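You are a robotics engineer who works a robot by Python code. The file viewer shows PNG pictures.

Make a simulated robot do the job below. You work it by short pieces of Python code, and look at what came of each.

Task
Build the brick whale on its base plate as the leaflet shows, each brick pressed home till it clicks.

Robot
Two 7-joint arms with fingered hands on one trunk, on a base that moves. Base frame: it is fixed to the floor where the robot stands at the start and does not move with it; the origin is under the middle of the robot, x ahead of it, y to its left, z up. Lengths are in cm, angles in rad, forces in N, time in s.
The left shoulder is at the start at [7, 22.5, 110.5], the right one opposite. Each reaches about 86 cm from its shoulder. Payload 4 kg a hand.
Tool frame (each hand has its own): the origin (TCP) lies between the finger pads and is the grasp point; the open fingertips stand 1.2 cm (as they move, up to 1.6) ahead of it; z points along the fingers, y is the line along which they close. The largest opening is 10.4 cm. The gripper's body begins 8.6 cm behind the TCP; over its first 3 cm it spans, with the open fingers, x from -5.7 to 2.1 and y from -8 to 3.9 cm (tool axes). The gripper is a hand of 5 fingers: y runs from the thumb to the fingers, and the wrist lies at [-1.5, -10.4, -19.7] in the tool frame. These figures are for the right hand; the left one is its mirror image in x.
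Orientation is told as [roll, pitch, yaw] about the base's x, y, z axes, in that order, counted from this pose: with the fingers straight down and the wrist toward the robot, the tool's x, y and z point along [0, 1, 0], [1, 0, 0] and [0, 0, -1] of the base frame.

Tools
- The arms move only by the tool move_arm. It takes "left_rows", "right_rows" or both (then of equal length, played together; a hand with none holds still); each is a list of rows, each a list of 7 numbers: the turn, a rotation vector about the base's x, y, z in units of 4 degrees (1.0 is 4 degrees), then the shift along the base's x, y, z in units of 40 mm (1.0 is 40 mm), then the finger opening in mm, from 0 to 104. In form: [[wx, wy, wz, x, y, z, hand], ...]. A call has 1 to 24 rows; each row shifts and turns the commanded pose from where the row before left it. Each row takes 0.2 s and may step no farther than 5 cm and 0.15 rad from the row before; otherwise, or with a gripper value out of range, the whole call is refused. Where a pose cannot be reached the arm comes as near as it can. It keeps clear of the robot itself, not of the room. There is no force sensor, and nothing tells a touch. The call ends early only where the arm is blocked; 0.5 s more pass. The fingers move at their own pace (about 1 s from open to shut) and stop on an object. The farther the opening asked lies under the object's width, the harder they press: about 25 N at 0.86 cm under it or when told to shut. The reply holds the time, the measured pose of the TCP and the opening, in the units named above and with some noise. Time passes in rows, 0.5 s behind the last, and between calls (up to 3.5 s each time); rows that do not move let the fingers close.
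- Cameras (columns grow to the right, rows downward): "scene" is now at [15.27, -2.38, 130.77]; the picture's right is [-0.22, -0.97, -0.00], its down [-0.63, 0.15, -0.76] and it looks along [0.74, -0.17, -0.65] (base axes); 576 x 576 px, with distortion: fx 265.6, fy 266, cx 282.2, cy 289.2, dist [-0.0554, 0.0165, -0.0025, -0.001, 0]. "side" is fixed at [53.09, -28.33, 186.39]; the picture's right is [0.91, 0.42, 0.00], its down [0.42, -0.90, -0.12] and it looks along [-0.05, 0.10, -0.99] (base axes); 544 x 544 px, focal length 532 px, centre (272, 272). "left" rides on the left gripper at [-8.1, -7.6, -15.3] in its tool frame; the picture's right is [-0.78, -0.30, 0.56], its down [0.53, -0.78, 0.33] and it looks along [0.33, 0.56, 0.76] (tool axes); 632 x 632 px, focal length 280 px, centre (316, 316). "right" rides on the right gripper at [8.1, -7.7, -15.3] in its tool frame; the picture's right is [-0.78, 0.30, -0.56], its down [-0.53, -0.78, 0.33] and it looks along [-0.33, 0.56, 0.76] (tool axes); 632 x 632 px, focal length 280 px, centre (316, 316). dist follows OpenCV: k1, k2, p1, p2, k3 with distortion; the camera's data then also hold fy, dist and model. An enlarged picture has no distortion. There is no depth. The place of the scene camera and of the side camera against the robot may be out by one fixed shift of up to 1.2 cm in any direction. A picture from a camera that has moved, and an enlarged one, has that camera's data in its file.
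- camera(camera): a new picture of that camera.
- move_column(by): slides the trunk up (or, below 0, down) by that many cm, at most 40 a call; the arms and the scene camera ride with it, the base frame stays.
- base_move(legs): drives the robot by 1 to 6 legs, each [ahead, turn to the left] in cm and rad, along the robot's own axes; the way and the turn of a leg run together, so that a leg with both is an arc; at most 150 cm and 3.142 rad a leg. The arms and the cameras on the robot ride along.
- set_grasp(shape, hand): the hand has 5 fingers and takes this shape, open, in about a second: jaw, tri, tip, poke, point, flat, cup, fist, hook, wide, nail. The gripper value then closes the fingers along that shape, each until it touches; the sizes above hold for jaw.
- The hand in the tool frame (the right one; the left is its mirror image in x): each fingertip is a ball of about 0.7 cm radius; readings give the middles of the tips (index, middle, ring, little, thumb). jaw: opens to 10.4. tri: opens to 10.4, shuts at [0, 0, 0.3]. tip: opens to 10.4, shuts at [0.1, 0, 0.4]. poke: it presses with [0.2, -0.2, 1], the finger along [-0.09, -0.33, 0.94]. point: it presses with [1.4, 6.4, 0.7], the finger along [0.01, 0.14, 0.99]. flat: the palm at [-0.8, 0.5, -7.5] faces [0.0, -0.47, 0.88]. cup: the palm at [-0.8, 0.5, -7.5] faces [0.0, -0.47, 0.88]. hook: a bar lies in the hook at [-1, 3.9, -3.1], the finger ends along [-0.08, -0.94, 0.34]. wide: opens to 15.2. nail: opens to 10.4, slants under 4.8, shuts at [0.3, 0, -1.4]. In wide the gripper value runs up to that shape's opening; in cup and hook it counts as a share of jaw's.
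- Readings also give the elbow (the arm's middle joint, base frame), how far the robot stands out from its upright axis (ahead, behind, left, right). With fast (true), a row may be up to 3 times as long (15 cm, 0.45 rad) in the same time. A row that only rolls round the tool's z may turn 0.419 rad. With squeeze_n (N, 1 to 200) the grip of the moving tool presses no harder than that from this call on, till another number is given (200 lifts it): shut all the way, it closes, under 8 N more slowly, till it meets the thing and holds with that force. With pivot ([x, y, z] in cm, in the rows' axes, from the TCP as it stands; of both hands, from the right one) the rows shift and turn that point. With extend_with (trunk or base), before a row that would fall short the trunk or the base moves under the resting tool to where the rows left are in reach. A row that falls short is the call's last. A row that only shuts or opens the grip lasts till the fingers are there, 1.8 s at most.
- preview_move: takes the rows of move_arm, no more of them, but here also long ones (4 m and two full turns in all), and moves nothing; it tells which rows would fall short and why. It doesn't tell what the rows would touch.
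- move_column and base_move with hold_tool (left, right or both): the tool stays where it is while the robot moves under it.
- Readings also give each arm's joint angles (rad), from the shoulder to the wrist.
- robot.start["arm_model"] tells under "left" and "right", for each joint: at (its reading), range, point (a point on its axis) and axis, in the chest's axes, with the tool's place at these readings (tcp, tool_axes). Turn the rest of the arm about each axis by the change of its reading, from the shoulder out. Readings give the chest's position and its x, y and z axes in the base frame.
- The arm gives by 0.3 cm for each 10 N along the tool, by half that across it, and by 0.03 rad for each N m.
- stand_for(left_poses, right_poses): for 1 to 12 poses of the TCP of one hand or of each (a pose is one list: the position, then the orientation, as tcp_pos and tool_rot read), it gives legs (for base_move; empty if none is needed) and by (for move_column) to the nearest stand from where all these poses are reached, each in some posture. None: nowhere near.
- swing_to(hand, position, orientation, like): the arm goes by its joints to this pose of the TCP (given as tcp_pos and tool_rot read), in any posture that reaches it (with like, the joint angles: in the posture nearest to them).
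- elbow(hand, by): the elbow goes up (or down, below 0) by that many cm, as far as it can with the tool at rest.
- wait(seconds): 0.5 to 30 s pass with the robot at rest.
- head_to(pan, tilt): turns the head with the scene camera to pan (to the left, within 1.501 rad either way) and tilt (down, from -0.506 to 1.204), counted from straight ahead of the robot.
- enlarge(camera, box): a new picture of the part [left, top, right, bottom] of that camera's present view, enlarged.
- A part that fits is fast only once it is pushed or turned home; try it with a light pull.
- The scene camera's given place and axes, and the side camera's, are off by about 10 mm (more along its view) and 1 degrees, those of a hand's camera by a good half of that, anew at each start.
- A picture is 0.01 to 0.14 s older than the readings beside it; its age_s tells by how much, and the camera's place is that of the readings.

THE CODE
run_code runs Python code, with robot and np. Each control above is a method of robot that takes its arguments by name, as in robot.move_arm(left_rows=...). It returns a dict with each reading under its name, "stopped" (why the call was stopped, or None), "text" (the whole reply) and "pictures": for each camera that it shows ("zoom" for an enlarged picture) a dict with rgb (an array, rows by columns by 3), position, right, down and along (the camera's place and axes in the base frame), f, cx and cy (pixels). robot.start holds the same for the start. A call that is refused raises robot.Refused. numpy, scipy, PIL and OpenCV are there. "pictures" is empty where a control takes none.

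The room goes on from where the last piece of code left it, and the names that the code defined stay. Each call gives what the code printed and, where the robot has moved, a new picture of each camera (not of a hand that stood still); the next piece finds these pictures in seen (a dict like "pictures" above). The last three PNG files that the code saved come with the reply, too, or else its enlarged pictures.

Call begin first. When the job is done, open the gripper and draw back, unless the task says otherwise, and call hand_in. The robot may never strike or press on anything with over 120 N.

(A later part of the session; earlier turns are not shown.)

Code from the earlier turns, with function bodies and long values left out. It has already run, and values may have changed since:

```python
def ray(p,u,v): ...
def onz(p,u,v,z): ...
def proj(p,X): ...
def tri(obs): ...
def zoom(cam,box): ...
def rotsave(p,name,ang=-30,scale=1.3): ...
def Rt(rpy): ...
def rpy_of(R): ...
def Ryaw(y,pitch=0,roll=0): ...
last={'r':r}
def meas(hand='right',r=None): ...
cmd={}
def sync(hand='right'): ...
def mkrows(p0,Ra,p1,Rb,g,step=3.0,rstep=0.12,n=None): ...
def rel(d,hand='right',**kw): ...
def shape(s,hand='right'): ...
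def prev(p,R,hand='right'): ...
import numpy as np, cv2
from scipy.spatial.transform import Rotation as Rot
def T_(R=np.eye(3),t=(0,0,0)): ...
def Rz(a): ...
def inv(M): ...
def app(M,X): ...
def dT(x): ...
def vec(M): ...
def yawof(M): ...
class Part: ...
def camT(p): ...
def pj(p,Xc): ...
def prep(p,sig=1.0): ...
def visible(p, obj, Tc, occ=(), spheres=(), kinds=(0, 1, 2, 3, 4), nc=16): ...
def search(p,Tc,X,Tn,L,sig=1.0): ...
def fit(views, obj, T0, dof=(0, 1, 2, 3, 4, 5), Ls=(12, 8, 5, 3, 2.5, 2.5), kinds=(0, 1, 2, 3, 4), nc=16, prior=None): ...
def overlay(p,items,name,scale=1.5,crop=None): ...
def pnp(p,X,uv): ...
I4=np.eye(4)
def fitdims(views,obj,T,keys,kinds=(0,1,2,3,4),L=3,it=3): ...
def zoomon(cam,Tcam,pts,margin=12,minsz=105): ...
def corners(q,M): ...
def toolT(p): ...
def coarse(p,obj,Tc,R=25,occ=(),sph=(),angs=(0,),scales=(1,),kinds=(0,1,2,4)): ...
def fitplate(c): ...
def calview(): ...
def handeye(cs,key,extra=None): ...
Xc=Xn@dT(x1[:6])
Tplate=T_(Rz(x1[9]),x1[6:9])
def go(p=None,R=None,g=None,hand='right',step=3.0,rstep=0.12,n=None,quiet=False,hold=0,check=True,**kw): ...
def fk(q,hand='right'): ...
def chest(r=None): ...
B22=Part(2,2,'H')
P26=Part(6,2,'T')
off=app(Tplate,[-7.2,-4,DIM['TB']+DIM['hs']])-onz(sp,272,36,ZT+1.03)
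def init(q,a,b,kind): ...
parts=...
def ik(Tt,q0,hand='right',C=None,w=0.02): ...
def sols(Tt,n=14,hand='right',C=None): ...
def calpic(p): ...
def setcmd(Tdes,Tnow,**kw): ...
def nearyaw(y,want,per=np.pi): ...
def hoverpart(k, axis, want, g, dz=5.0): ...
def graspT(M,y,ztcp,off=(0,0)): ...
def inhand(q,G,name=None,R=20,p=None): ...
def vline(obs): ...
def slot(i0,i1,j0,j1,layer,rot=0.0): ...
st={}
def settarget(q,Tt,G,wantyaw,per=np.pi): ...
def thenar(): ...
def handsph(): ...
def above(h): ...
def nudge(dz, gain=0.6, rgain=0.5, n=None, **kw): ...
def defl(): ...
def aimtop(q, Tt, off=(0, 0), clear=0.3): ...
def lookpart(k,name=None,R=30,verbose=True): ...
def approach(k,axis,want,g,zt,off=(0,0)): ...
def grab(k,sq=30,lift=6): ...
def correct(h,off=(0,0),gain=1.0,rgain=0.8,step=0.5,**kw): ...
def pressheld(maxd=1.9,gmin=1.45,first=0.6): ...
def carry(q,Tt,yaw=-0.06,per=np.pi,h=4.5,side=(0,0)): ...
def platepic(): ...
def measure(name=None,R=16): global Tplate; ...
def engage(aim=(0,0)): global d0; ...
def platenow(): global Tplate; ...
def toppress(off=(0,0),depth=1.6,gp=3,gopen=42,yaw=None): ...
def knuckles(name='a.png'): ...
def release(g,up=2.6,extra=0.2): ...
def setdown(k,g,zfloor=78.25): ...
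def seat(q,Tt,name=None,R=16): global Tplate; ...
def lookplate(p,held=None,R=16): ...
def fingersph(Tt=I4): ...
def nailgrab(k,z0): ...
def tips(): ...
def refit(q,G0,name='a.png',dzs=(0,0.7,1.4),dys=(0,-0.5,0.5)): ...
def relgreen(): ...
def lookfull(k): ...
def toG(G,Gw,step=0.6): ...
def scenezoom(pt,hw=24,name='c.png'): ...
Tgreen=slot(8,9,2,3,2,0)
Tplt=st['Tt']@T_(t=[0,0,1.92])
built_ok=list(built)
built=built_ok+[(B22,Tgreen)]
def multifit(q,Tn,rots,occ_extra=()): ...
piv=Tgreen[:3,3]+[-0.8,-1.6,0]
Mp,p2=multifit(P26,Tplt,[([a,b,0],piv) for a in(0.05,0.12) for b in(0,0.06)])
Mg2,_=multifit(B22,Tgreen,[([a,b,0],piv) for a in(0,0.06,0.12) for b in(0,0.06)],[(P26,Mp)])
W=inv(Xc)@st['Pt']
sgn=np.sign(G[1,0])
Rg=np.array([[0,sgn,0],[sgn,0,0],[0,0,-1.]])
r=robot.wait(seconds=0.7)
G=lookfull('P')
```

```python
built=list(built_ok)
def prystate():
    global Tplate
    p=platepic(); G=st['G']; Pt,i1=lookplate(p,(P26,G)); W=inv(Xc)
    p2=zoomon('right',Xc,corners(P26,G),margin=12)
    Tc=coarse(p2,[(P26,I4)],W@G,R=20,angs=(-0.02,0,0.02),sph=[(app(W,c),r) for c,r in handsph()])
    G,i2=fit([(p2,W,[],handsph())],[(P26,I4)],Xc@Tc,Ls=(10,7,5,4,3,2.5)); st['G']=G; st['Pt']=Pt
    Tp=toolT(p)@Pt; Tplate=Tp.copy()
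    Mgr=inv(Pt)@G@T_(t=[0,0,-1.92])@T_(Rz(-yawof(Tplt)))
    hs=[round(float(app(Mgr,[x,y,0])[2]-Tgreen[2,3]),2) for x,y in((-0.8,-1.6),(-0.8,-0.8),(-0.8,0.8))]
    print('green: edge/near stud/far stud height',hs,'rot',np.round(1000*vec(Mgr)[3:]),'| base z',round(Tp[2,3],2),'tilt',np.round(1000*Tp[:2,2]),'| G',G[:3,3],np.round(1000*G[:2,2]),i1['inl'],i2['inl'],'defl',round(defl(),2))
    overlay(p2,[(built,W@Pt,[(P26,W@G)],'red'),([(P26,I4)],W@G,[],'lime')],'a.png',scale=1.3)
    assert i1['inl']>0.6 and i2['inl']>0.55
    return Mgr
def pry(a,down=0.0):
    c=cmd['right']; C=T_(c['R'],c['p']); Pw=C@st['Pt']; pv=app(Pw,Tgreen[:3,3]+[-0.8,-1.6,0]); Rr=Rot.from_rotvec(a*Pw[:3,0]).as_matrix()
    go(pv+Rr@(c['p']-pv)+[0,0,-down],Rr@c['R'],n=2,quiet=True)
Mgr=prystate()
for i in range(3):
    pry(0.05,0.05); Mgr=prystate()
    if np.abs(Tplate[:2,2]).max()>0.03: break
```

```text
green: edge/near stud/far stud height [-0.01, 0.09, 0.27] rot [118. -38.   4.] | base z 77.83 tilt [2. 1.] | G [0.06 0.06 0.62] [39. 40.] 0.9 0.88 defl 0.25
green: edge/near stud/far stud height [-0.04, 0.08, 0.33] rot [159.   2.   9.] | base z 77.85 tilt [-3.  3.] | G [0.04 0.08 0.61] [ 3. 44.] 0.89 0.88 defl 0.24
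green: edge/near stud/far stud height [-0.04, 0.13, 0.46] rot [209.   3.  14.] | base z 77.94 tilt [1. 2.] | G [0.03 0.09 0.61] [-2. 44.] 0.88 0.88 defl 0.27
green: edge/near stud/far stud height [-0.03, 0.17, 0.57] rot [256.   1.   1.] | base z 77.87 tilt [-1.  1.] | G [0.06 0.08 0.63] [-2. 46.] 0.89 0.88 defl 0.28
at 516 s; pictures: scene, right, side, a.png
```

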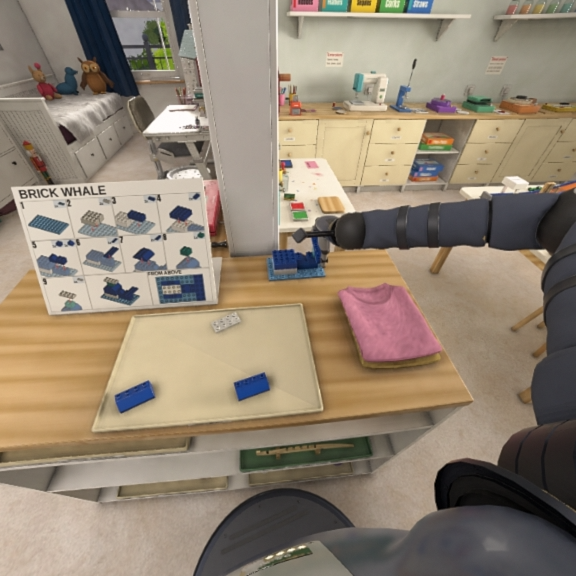

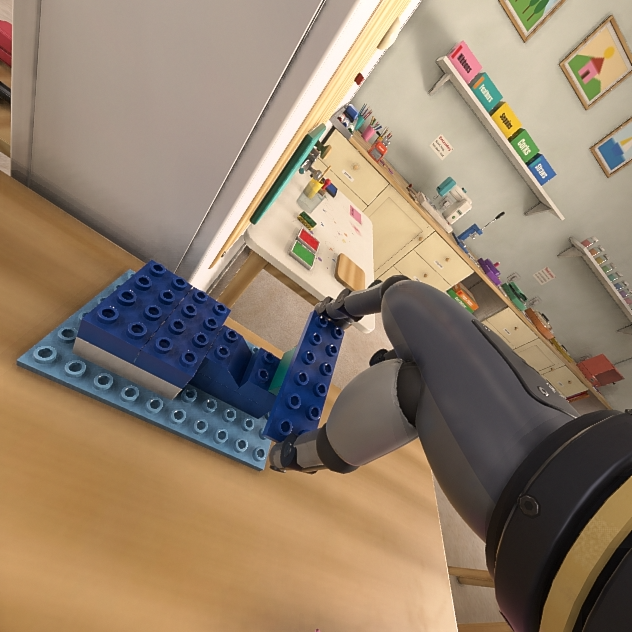

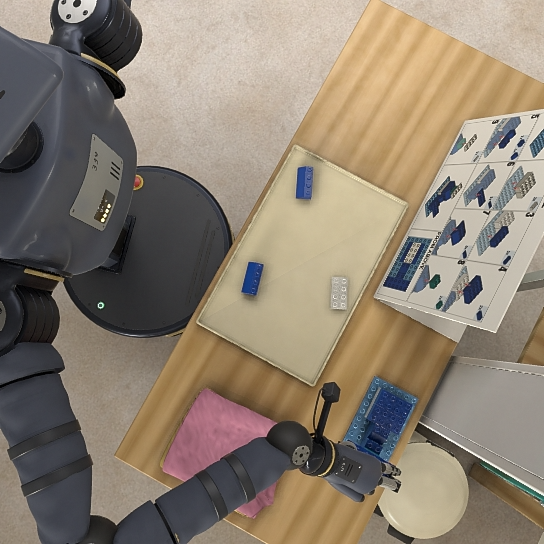

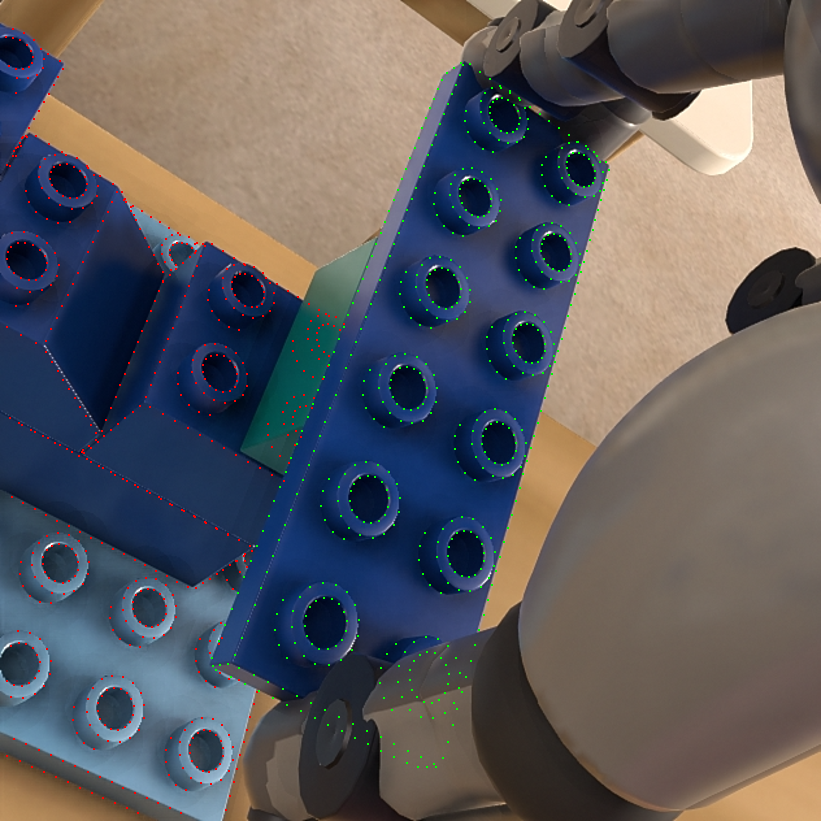

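```python
for i in range(4):
    pry(0.05,0.0); Mgr=prystate()
    if np.abs(Tplate[:2,2]).max()>0.03: break
print(last['r']['right_elbow'],last['r']['right_joint angles'])
```

```text
green: edge/near stud/far stud height [-0.04, 0.2, 0.67] rot [300.   1.  -3.] | base z 77.89 tilt [-4.  2.] | G [0.04 0.08 0.61] [ 4. 48.] 0.9 0.88 defl 0.29
green: edge/near stud/far stud height [-0.03, 0.24, 0.8] rot [355.  -5.  -5.] | base z 78.0 tilt [2. 2.] | G [0.05 0.08 0.63] [ 9. 48.] 0.89 0.89 defl 0.34
green: edge/near stud/far stud height [-0.05, 0.27, 0.9] rot [406.   2.   0.] | base z 77.89 tilt [-1.  9.] | G [0.06 0.13 0.59] [ 2. 45.] 0.9 0.89 defl 0.23
green: edge/near stud/far stud height [-0.08, 0.27, 0.98] rot [454.   1.  -9.] | base z 77.92 tilt [-4.  2.] | G [0.07 0.13 0.58] [-2. 45.] 0.88 0.9 defl 0.19
[42.92, -64.82, 110.6] [1.599, 1.031, -2.032, 1.822, 0.122, -0.941, 1.81]
at 520 s; pictures: scene, right, side, a.png
```

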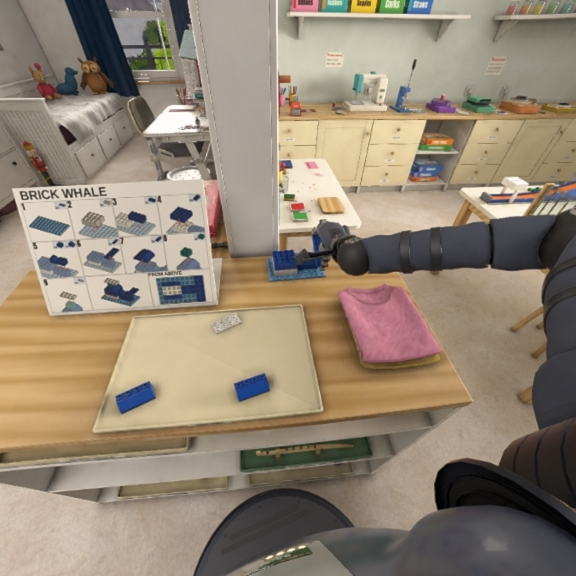

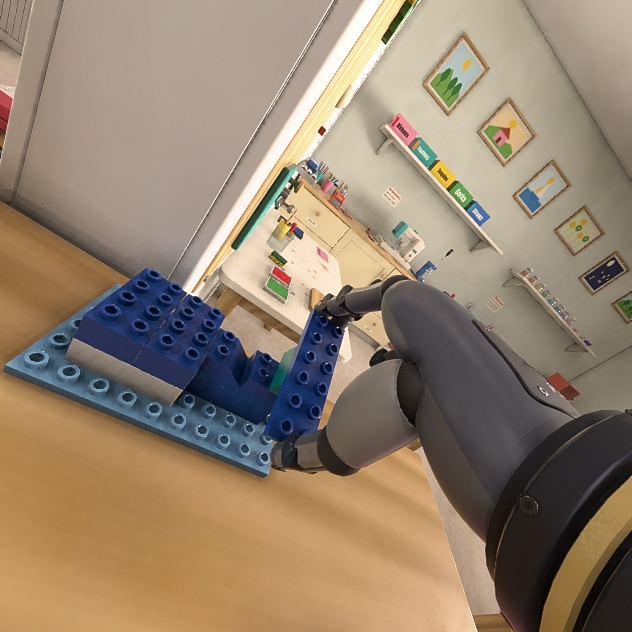

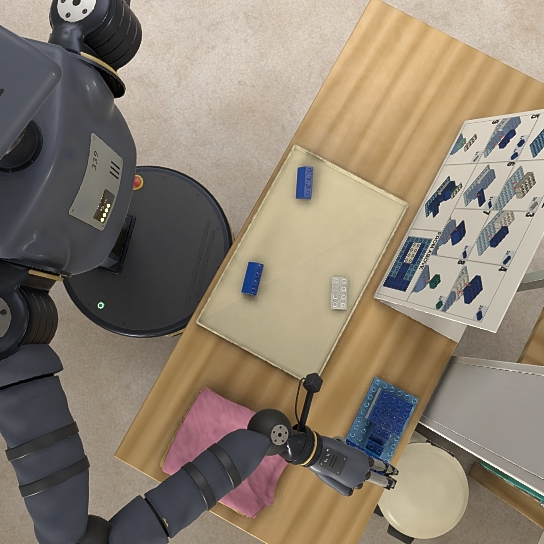

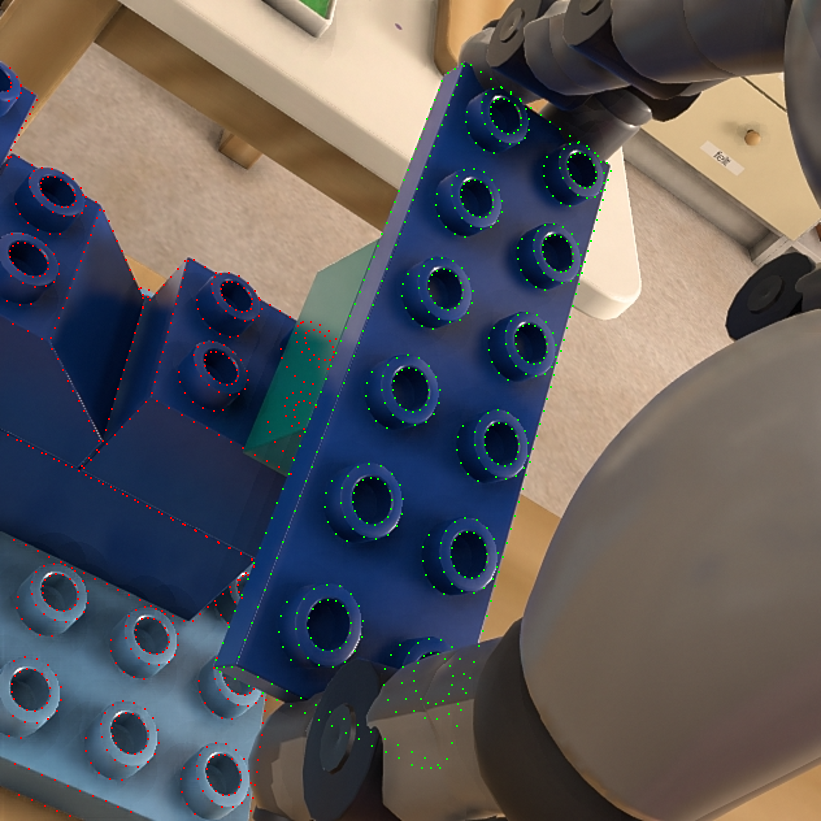

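```python
rel([-0.05,0,0.35],step=0.12,quiet=True); Mgr=prystate()
rel([-0.1,0,0.35],step=0.12,quiet=True); Mgr=prystate()
```

```text
green: edge/near stud/far stud height [0.2, 0.55, 1.26] rot [458. -41. -19.] | base z 78.02 tilt [1. 3.] | G [0.04 0.12 0.61] [43. 45.] 0.89 0.9 defl 0.27
green: edge/near stud/far stud height [0.54, 0.89, 1.6] rot [458. -39. -15.] | base z 78.07 tilt [2. 4.] | G [0.03 0.08 0.6 ] [40. 44.] 0.89 0.9 defl 0.26
at 522 s; pictures: scene, right, side, a.png
```

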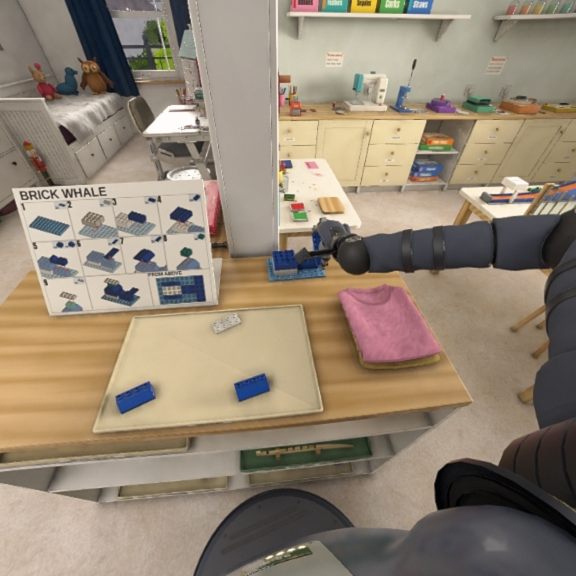

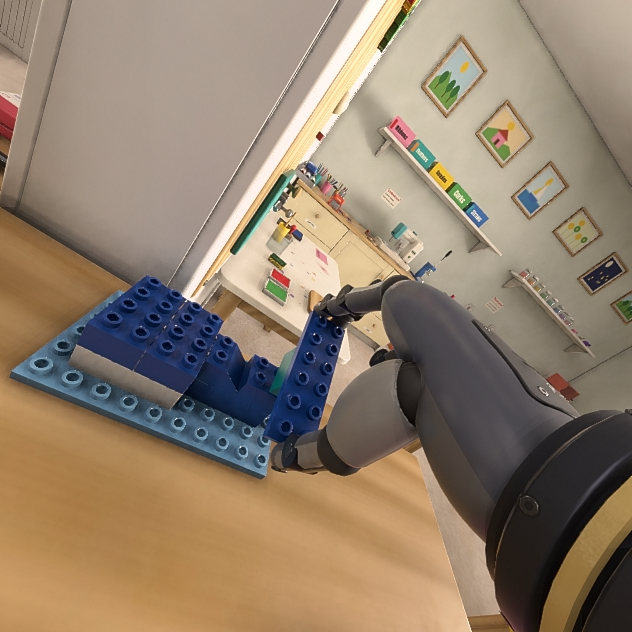

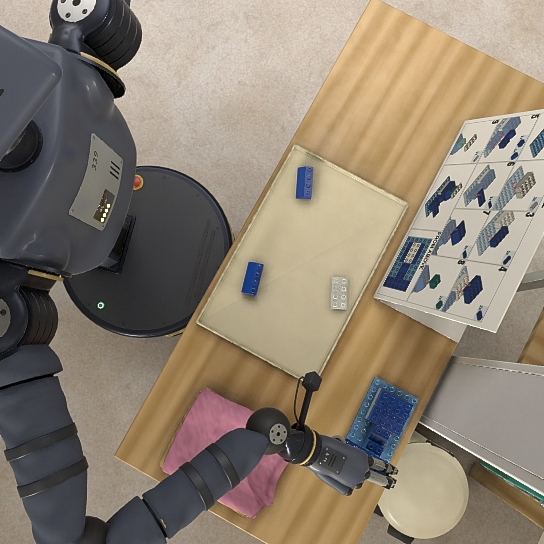

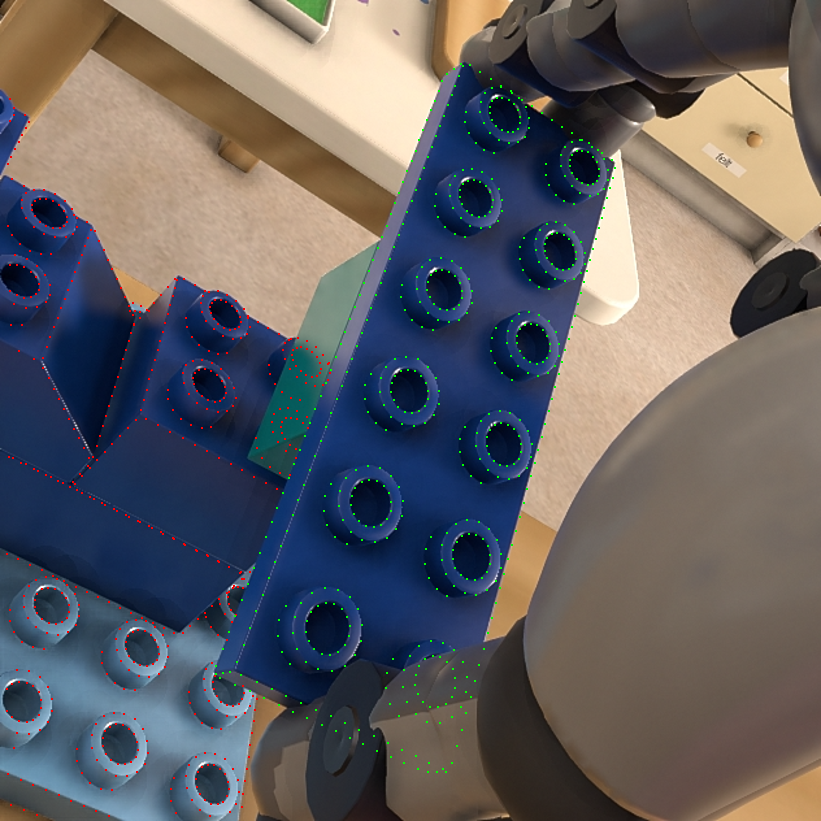

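```python
Tplate=T_(Rz(yawof(Tplate)),[Tplate[0,3],Tplate[1,3],77.92])
rel([-1,0,4],step=1.0,quiet=True)
go([62,-33,92],Ryaw(0.19),step=2,rstep=0.08,quiet=True); st['G']=inhand(P26,st['G'])
h=0.19; fw=np.array([np.cos(h),np.sin(h),0]); lf=np.array([-np.sin(h),np.cos(h),0]); upv=np.array([0,0,1.])
RR=np.c_[upv,fw,lf]; RL=np.c_[-upv,fw,-lf]; print(np.linalg.det(RR),np.linalg.det(RL))
Pm=np.array([8.3,-20.5,0])+46*fw+[0,0,92]; print(Pm)
prev(Pm,RR); sync('left'); prev(Pm+14*lf,RL,hand='left')
print(ik(T_(RR,Pm),np.array(last['r']['right_joint angles']))); print(ik(T_(RL,Pm+3*lf),np.array(last['r']['left_joint angles']),'left'))
print(last['r']['left_joint angles'],meas('left')[0])
```

```text
in hand [0.03 0.1  0.63] up axis (mrad) [58. 44.] yaw 1.5658 {'n': 615, 'inl': 0.87, 'rms': 0.37}
0.9999999999999999 0.9999999999999999
[ 53.47 -11.81  92.  ]
every row is in reach
right fingertips at the last pose, as now bent (base frame): [[58.6, -10.5, 93.1], [58.7, -10.5, 91.5], [54.2, -18.3, 89.8], [54.1, -18.9, 88.6], [48.4, -12.5, 92.2]]
left hand would fall short: row 5, 6 (row 5: joint 5 at its end (1 is at the shoulder); short by 1.7 cm and 0.07 rad; another posture of the arm reaches the last pose; with extend_with the robot looks for a place from which the rows are in reach)
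left fingertips at the last pose, as now bent (base frame): [[56.5, 2.8, 92.7], [56.7, 2.7, 91.0], [56.7, 3.1, 89.3], [56.0, 4.9, 87.8], [45.0, 0.7, 92.1]]
(array([ 0.19,  0.63, -0.61,  2.11,  1.05, -0.29,  1.18]), np.float64(0.0007562983579576143), array([ 29.63, -58.1 ,  83.92]), np.float64(0.40053805499116235))
(array([ 0.73,  0.99, -1.29,  2.11,  1.84,  0.23,  0.71]), np.float64(0.0024446377206257144), array([18.87, 31.58, 96.15]), np.float64(0.39990018794437887))
[1.819, 1.89, -1.134, 2.166, 1.703, -1.55, 0.3] [ 32.11  30.63 107.2 ]
at 525 s; pictures: scene, right, side, 1120_zoom.png
```

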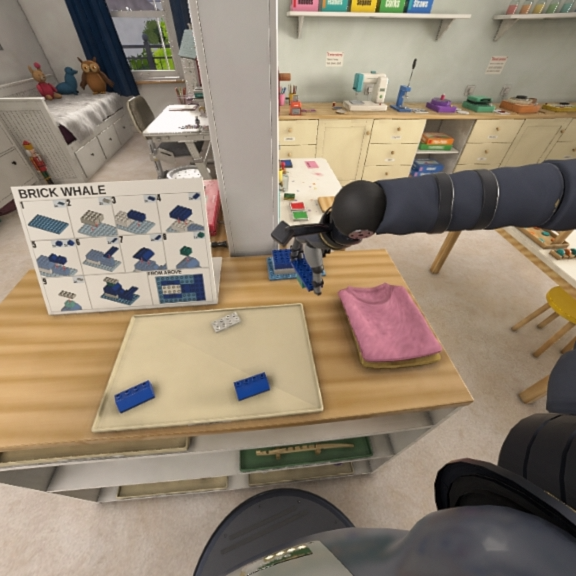

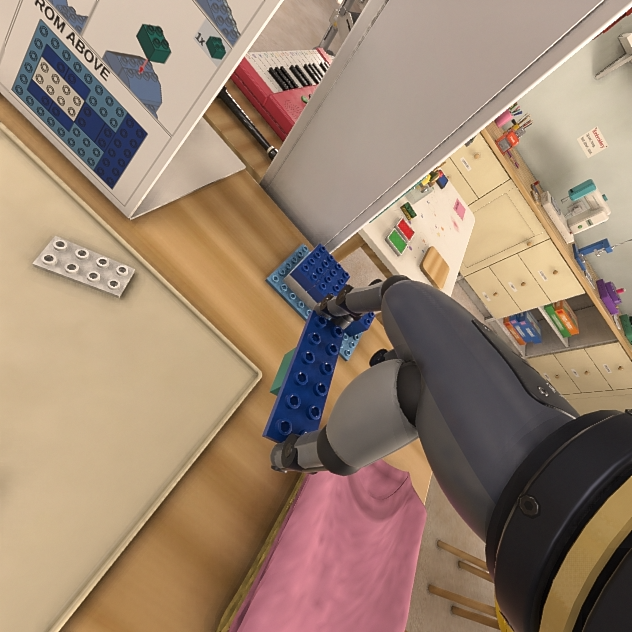

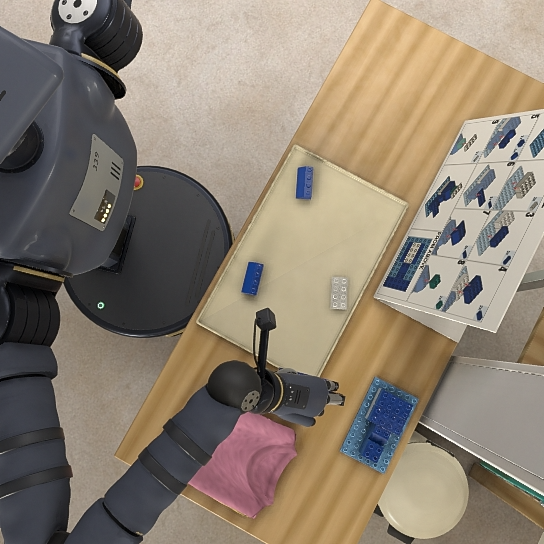

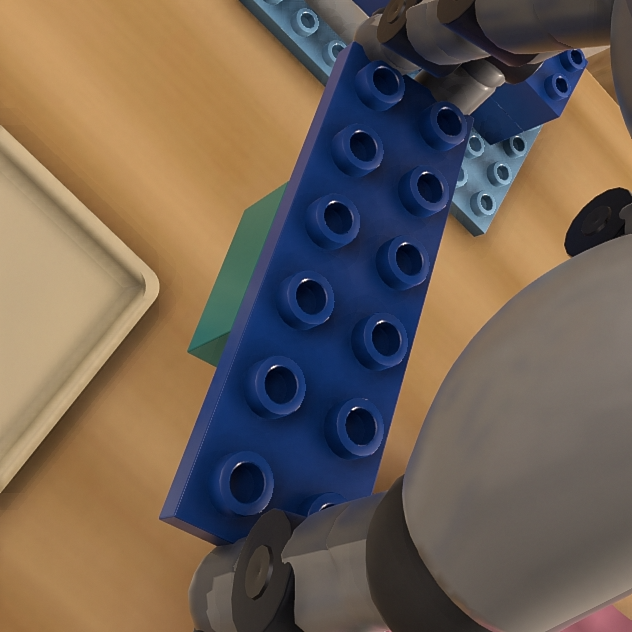

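```python
print(cmd)
print(last['r']['text'])
print(parts.keys(), st.keys())
print(RR, RL, Pm)
r=robot.camera(camera='right'); r2=robot.camera(camera='scene'); r3=robot.camera(camera='side')
from PIL import Image
Image.fromarray(r['pictures']['right']['rgb']).save('a.png');Image.fromarray(r2['pictures']['scene']['rgb']).save('b.png');Image.fromarray(r3['pictures']['side']['rgb']).save('c.png')
```

```text
{'right': {'p': array([ 62., -33.,  92.]), 'R': array([[-0.19,  0.98,  0.  ],
       [ 0.98,  0.19,  0.  ],
       [ 0.  ,  0.  , -1.  ]]), 'g': 0}, 'left': {'p': array([ 32.11,  30.63, 107.2 ]), 'R': array([[-0.19,  0.98,  0.  ],
       [ 0.98,  0.19,  0.  ],
       [ 0.  ,  0.  , -1.  ]]), 'g': 104}}
clock: 525.4
left_tcp_pos: [32.11, 30.63, 107.2]
left_tool_rot: [0.001, -0.001, 0.195]
left_width: 10.39
left_shape: jaw
left_fingertips: [[-0.65, 5.81, 0.22], [1.03, 5.91, 0.37], [2.82, 6.0, 0.0], [4.33, 5.69, -1.91], [-0.11, -5.83, 0.22]]
left_joint angles: [1.819, 1.89, -1.134, 2.166, 1.703, -1.55, 0.3]
left_elbow: [-3.73, 32.42, 109.2]
right_tcp_pos: [62.07, -33.09, 92.24]
right_tool_rot: [-0.005, -0.003, 0.188]
right_width: 9.12
right_shape: tri
right_fingertips: [[0.8, 5.44, 0.32], [-0.78, 5.41, 0.41], [-2.47, -0.35, -6.49], [-3.65, -0.62, -6.96], [-0.12, -5.12, 0.34]]
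right_joint angles: [1.99, 1.044, -2.005, 2.19, 1.068, -1.152, 1.285]
right_elbow: [41.24, -65.21, 117.12]
right joints allow a turn about the tool's z of: [1.92, -3.84]
trunk travel left (down, up): [-60.0, 34.0]
robot x, y, heading: [8.32, -20.5, 0.188]
stands out: [57.8, 27.0, 61.0, 57.3]
chest position: [8.16, -20.54, 110.42]
chest axes: [[0.9815, 0.1915, -0.0001], [-0.1915, 0.9815, -0.0002], [0.0001, 0.0003, 1.0]]
head pan, tilt: [-0.351, 0.799]
dict_keys(['S1', 'S2', 'G', 'w', 'P']) dict_keys(['q', 'Tt', 'G', 'Pt', 'E', 'tool', 'p', 'p2', 'Es', 'k', 'Mw'])
[[ 0.    0.98 -0.19]
 [ 0.    0.19  0.98]
 [ 1.    0.    0.  ]] [[-0.    0.98  0.19]
 [-0.    0.19 -0.98]
 [-1.    0.   -0.  ]] [ 53.47 -11.81  92.  ]
at 525 s; pictures: a.png, b.png, c.png
```

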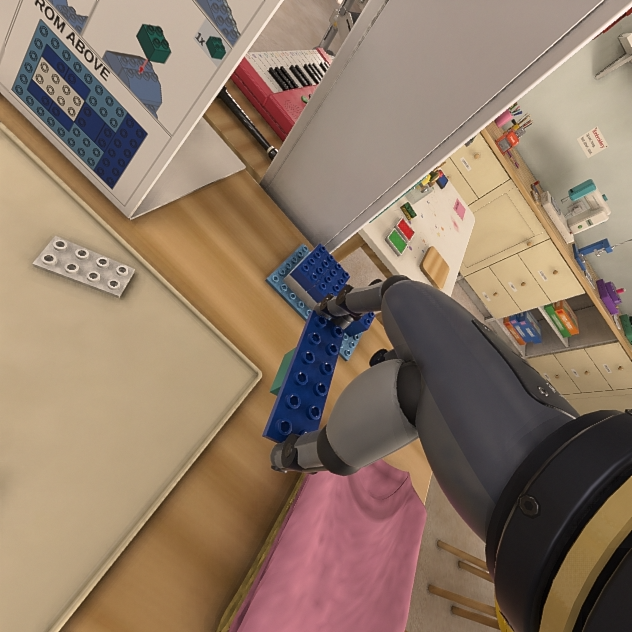

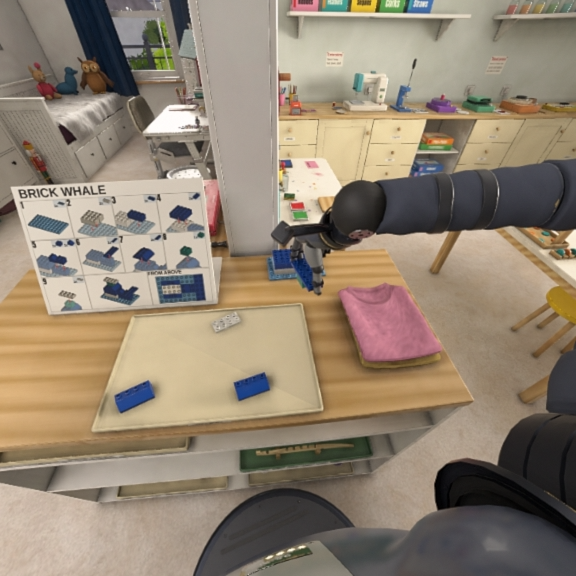

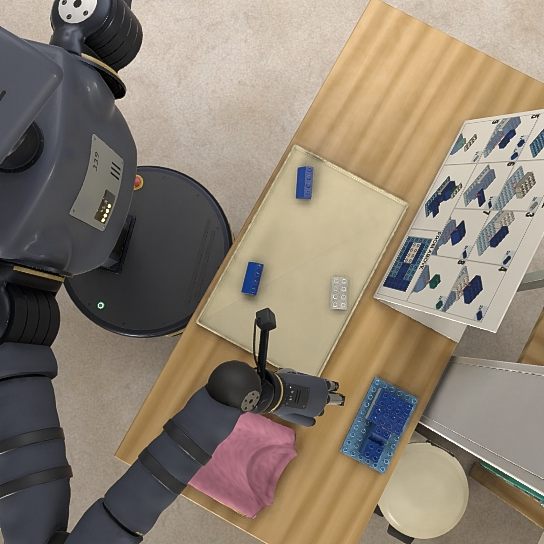

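```python
del parts['G'], parts['P']
Pm=np.array([53.47,-11.81,94.0])
R0=cmd['right']['R'].copy(); w_=Rot.from_matrix(RR@R0.T).as_rotvec(); print(w_)
go([56,-22,97],R0,quiet=True)
for f in (0.35,0.7,1.0):
    r=go(np.array([56,-22,97])*(1-f)+f*(Pm+[0,0,2]),Rot.from_rotvec(f*w_).as_matrix()@R0,rstep=0.1)
    print(r['right_elbow'],r['right_joint angles'])
G=inhand(P26,st['G'],'a.png')
```

```text
[ 1.54  0.3  -0.  ]
right cmd [ 55.11 -18.43  96.65] err [ 0.02 -0.16  0.28] rerr [ 16. -98. 164.] w 9.11
[44.31, -62.47, 115.77] [1.852, 0.946, -1.792, 2.318, 1.025, -0.918, 1.801]
right cmd [ 54.23 -14.87  96.3 ] err [-0.06 -0.18  0.26] rerr [  31. -164.   83.] w 9.14
[41.8, -65.5, 107.16] [1.381, 1.065, -1.609, 2.32, 0.459, -0.483, 2.272]
right cmd [ 53.47 -11.81  96.  ] err [-0.04 -0.21  0.26] rerr [  34. -188.   -6.] w 9.13
[37.18, -62.7, 92.4] [0.586, 0.88, -1.009, 2.206, -0.098, -0.23, 2.609]
in hand [0.05 0.11 0.68] up axis (mrad) [66. 45.] yaw 1.5745 {'n': 610, 'inl': 0.91, 'rms': 0.38}
at 532 s; pictures: scene, right, side, a.png
```

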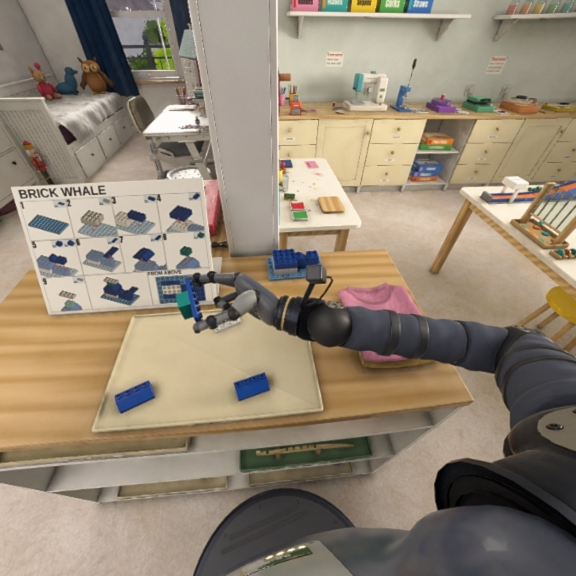

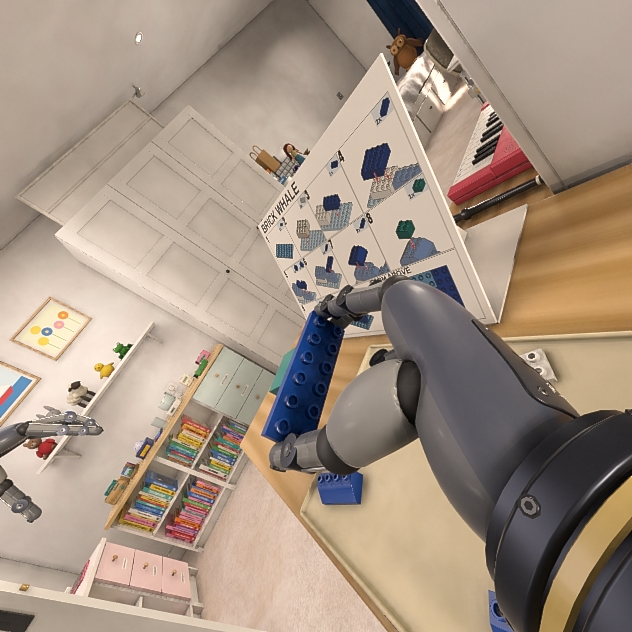

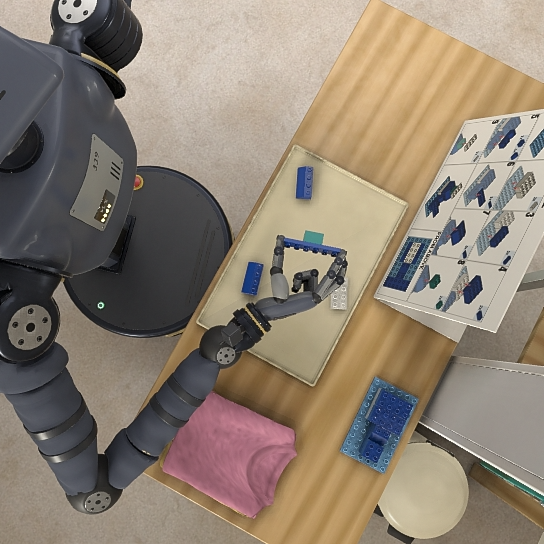

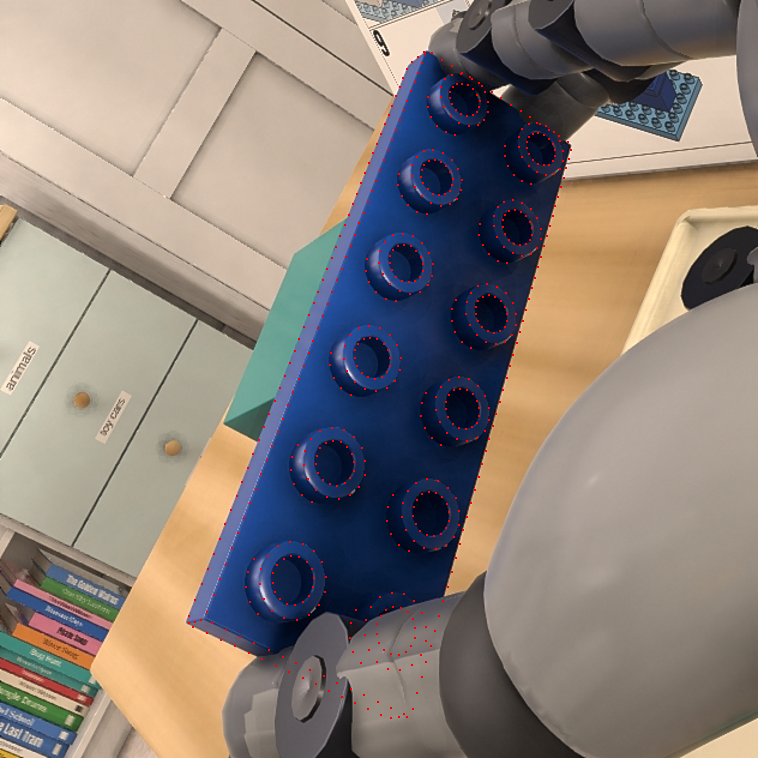

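```python
print(last['r']['right_tool_rot']); 
Tc=toolT(seen['right']); print(Tc); print(meas()[1]); print(RR)
```

```text
[1.569, -0.001, 0.184]
[[ -0.     0.98  -0.18  53.53]
 [  0.     0.18   0.98 -11.95]
 [  1.    -0.    -0.    96.24]
 [  0.     0.     0.     1.  ]]
[[-0.19  0.97 -0.18]
 [-0.03  0.18  0.98]
 [ 0.98  0.19 -0.  ]]
[[ 0.    0.98 -0.19]
 [ 0.    0.19  0.98]
 [ 1.    0.    0.  ]]
at 532 s; pictures: none, as the robot has not moved
```

```python
R0=np.array([[0,1,0],[1,0,0],[0,0,-1.]]); print(meas()[1]); st['G']=G
shape('tri','left')
Pm=cmd['right']['p'].copy()
pl=Pm+22*lf-2*fw+[0,0,5]; print(pl,rpy_of(RL))
for pp in (pl,Pm+2*lf):
    q,e,el,m=ik(T_(RL,pp),np.array([0.73,0.99,-1.29,2.11,1.84,0.23,0.71]),'left'); print(q,e,el,m)
q,e,el,m=ik(T_(RL,pl),np.array([0.73,0.99,-1.29,2.11,1.84,0.23,0.71]),'left')
q0=np.array(last['r']['left_joint angles']); C=chest()
for f in np.linspace(0,1,8):
    M,pts=fk(q0*(1-f)+f*q,'left')[:2]; print(round(f,2),(C@M)[:3,3],app(C,pts[3]),app(C,pts[5]))
```

```text
[[-0.    0.98 -0.18]
 [ 0.    0.18  0.98]
 [ 1.    0.   -0.  ]]
[ 47.35   9.42 101.  ] [-1.57  0.    0.19]
[-0.33  1.79 -0.2   2.13  0.9   0.64  2.04] 0.0006245408546960153 [  8.6   35.36 116.19] 0.38758823225341477
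[ 1.07  1.02 -1.58  2.19  2.11  0.35  0.59] 0.003244892333423797 [ 22.05  32.6  101.32] 0.319322697453432
0.0 [ 32.09  30.62 107.19] [ -3.78  32.52 109.09] [ 21.54  30.08 126.91]
0.14 [ 38.35  31.24 107.21] [ -3.44  32.67 111.98] [ 24.69  30.01 124.89]
0.29 [ 44.16  30.64 107.01] [ -2.25  32.98 114.5 ] [ 27.7   29.82 122.14]
0.43 [ 48.99  28.3  106.33] [ -0.39  33.41 116.41] [ 30.35  29.51 118.65]
0.57 [ 52.16  24.26 105.08] [  1.9   33.91 117.55] [ 32.43  29.06 114.48]
0.71 [ 53.04  19.08 103.48] [  4.33  34.44 117.86] [ 33.72  28.46 109.76]
0.86 [ 51.35  13.78 101.96] [  6.64  34.93 117.37] [ 34.07  27.71 104.69]
1.0 [ 47.35   9.42 101.  ] [  8.6   35.36 116.19] [33.37 26.82 99.5 ]
at 533 s; pictures: scene, side
```

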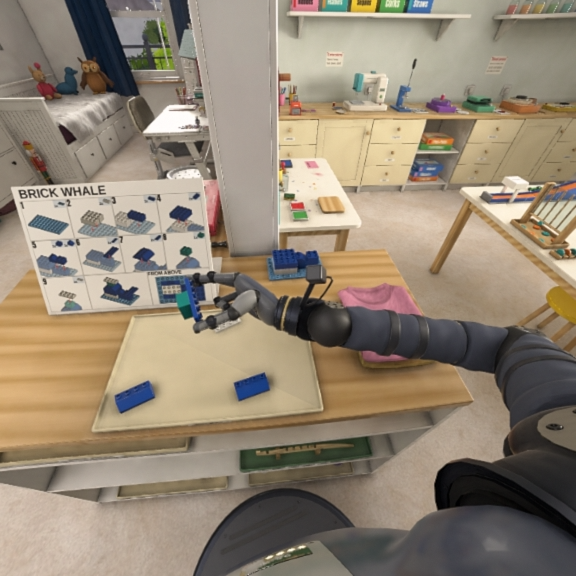

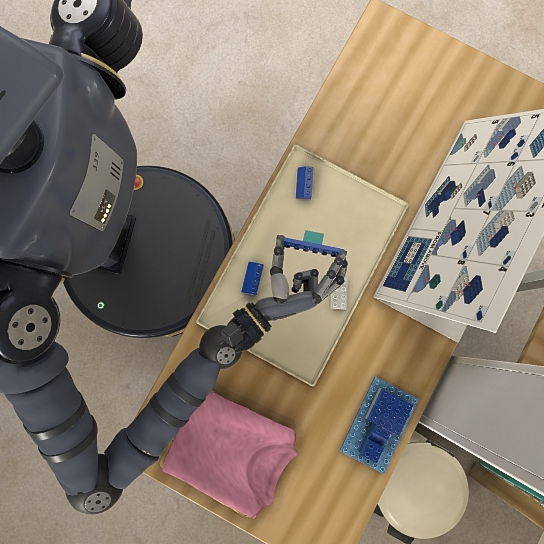

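```python
pl=Pm+17*lf+[0,0,3]
qlike=np.array([0.9,1.1,-1.45,2.1,1.95,0.3,0.7])
q,e,el,m=ik(T_(RL,pl),qlike,'left',w=0.003); print(q,e,el,m)
for f in np.linspace(0,1,8):
    M,pts=fk(q0*(1-f)+f*q,'left')[:2]; print(round(f,2),(C@M)[:3,3],app(C,pts[3]),app(C,pts[5]))
r=robot.swing_to(hand='left',position=list(map(float,pl)),orientation=list(map(float,rpy_of(RL))),like=list(map(float,q))); last['r']=r
print(r['text']); sync('left')
```

```text
[ 0.98  1.44 -1.39  2.13  0.69  0.35  2.14] 3.302989935024525e-05 [ 10.    35.77 107.14] 0.3823042502377616
0.0 [ 32.09  30.62 107.19] [ -3.78  32.52 109.09] [ 21.54  30.08 126.91]
0.14 [ 39.31  30.42 106.55] [ -1.9   33.4  110.34] [ 25.64  29.81 124.25]
0.29 [ 45.72  29.02 105.73] [  0.18  34.18 111.09] [ 29.25  29.27 120.87]
0.43 [ 50.86  26.14 104.67] [  2.36  34.83 111.3 ] [ 32.25  28.45 116.86]
0.57 [ 54.21  21.78 103.35] [  4.53  35.33 110.99] [ 34.51  27.34 112.37]
0.71 [ 55.34  16.31 101.82] [  6.58  35.67 110.16] [ 35.97  25.94 107.54]
0.86 [ 53.99  10.4  100.29] [  8.44  35.82 108.86] [ 36.57  24.25 102.53]
1.0 [50.26  4.88 99.  ] [ 10.    35.77 107.14] [36.28 22.29 97.5 ]
clock: 535.5
left_tcp_pos: [50.16, 4.84, 99.07]
left_tool_rot: [-1.568, 0.001, 0.192]
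left_width: 10.2
left_shape: tri
left_fingertips: [[-0.75, 5.85, 0.26], [0.93, 5.92, 0.41], [2.48, -0.72, -5.54], [3.6, -0.87, -6.21], [0.0, -6.05, 0.2]]
left_joint angles: [1.047, 1.445, -1.45, 2.14, 0.698, 0.351, 2.135]
left_elbow: [9.76, 35.8, 107.2]
right_tcp_pos: [53.45, -12.0, 96.27]
right_tool_rot: [1.569, 0.0, 0.184]
right_width: 9.11
right_shape: tri
right_fingertips: [[0.86, 5.42, 0.36], [-0.88, 5.32, 0.41], [-2.47, -0.35, -6.49], [-3.65, -0.62, -6.96], [0.07, -5.08, 0.35]]
right_joint angles: [0.593, 0.88, -1.005, 2.213, -0.061, -0.237, 2.581]
right_elbow: [37.28, -62.47, 91.82]
trunk travel left (down, up): [-60.0, 34.0]
robot x, y, heading: [8.32, -20.5, 0.188]
stands out: [53.7, 27.0, 61.8, 54.3]
chest position: [8.22, -20.58, 110.08]
chest axes: [[0.9815, 0.1915, -0.0003], [-0.1915, 0.9815, 0.0], [0.0003, 0.0001, 1.0]]
head pan, tilt: [-0.351, 0.799]
at 536 s; pictures: scene, left, side
```

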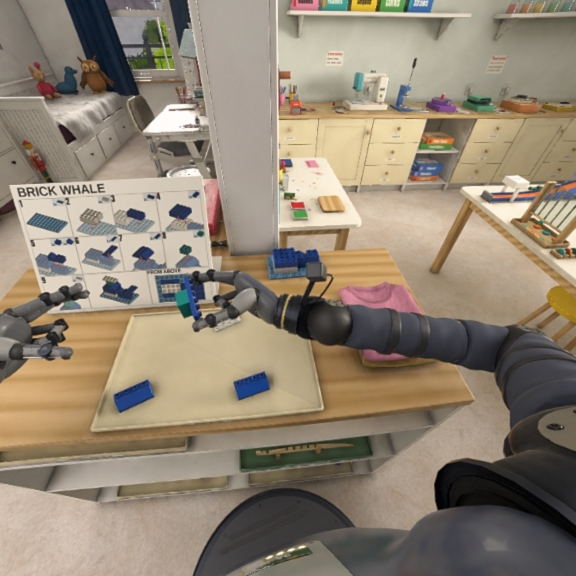

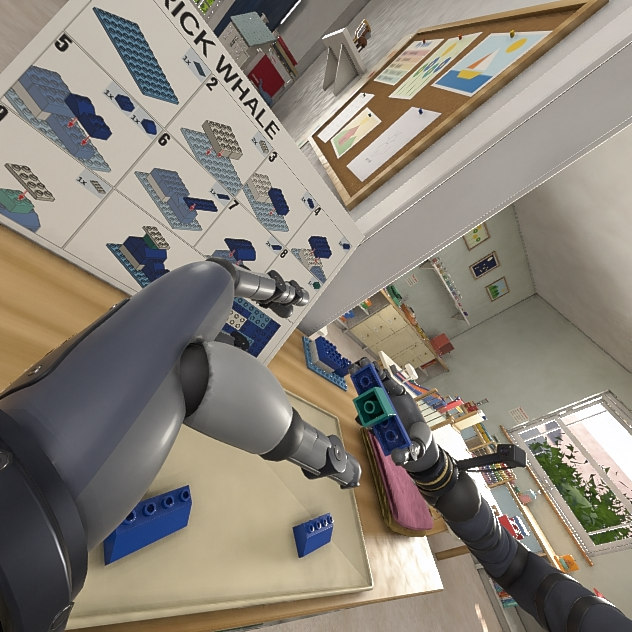

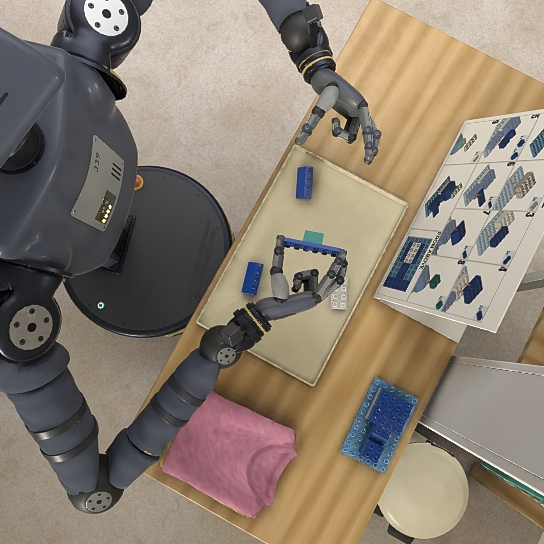

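```python
def lefttarget(back=0.0):
    p=robot.camera(camera='right')['pictures']['right']; M=toolT(p)@st['G']
    z=M[:3,2]; y=M[:3,0]*np.sign(M[:3,0]@fw); x=np.cross(y,z)
    return app(M,[0,0,-1.42-back]),np.c_[x,y,z],M
st['G']=inhand(P26,st['G'])
P_,R_,M_=lefttarget(6); print(P_,R_)
go(P_,R_,g=52,hand='left',step=2)
P_,R_,M_=lefttarget(3); go(P_,R_,hand='left',step=1)
def twoviews(pt,hw=30):
    sp=robot.camera(camera='side')['pictures']['side']; uv=proj(sp,pt-off)[0]
    a=zoom('side',[uv[0]-hw*1.5,uv[1]-hw*1.5,uv[0]+hw*1.5,uv[1]+hw*1.5]); Image.fromarray(a['rgb']).resize((800,800),Image.BICUBIC).save('a.png')
    b=scenezoom(pt,hw*1.4,'b.png')
    c=zoom('right',[200,270,380,450]); Image.fromarray(c['rgb']).resize((800,800),Image.BICUBIC).save('c.png'); return a,b,c
vv=twoviews(app(M_,[0,0,-1.5]))
print(last['r']['left_fingertips'],last['r']['left_joint angles'],last['r']['left_elbow'])
```

```text
in hand [0.02 0.1  0.68] up axis (mrad) [74. 46.] yaw 1.5736 {'n': 611, 'inl': 0.9, 'rms': 0.39}
[51.81 -4.06 95.71] [[ 0.01  0.97  0.23]
 [-0.08  0.23 -0.97]
 [-1.   -0.    0.08]]
left cmd [51.81 -4.06 95.71] err [-0.03  0.05  0.06] rerr [-3.  4. -3.] w 5.1
left cmd [52.49 -6.97 95.91] err [ 0.06  0.06 -0.13] rerr [-2.  4. -2.] w 5.12
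[[-0.92, 3.26, 0.42], [0.82, 3.26, 0.44], [2.48, -0.72, -5.54], [3.6, -0.87, -6.21], [0.0, -3.35, 0.34]] [0.698, 1.058, -1.197, 2.192, 1.909, 0.248, 0.726] [17.3, 32.46, 96.9]
at 539 s; pictures: scene, left, side, a.png, b.png, c.png
```

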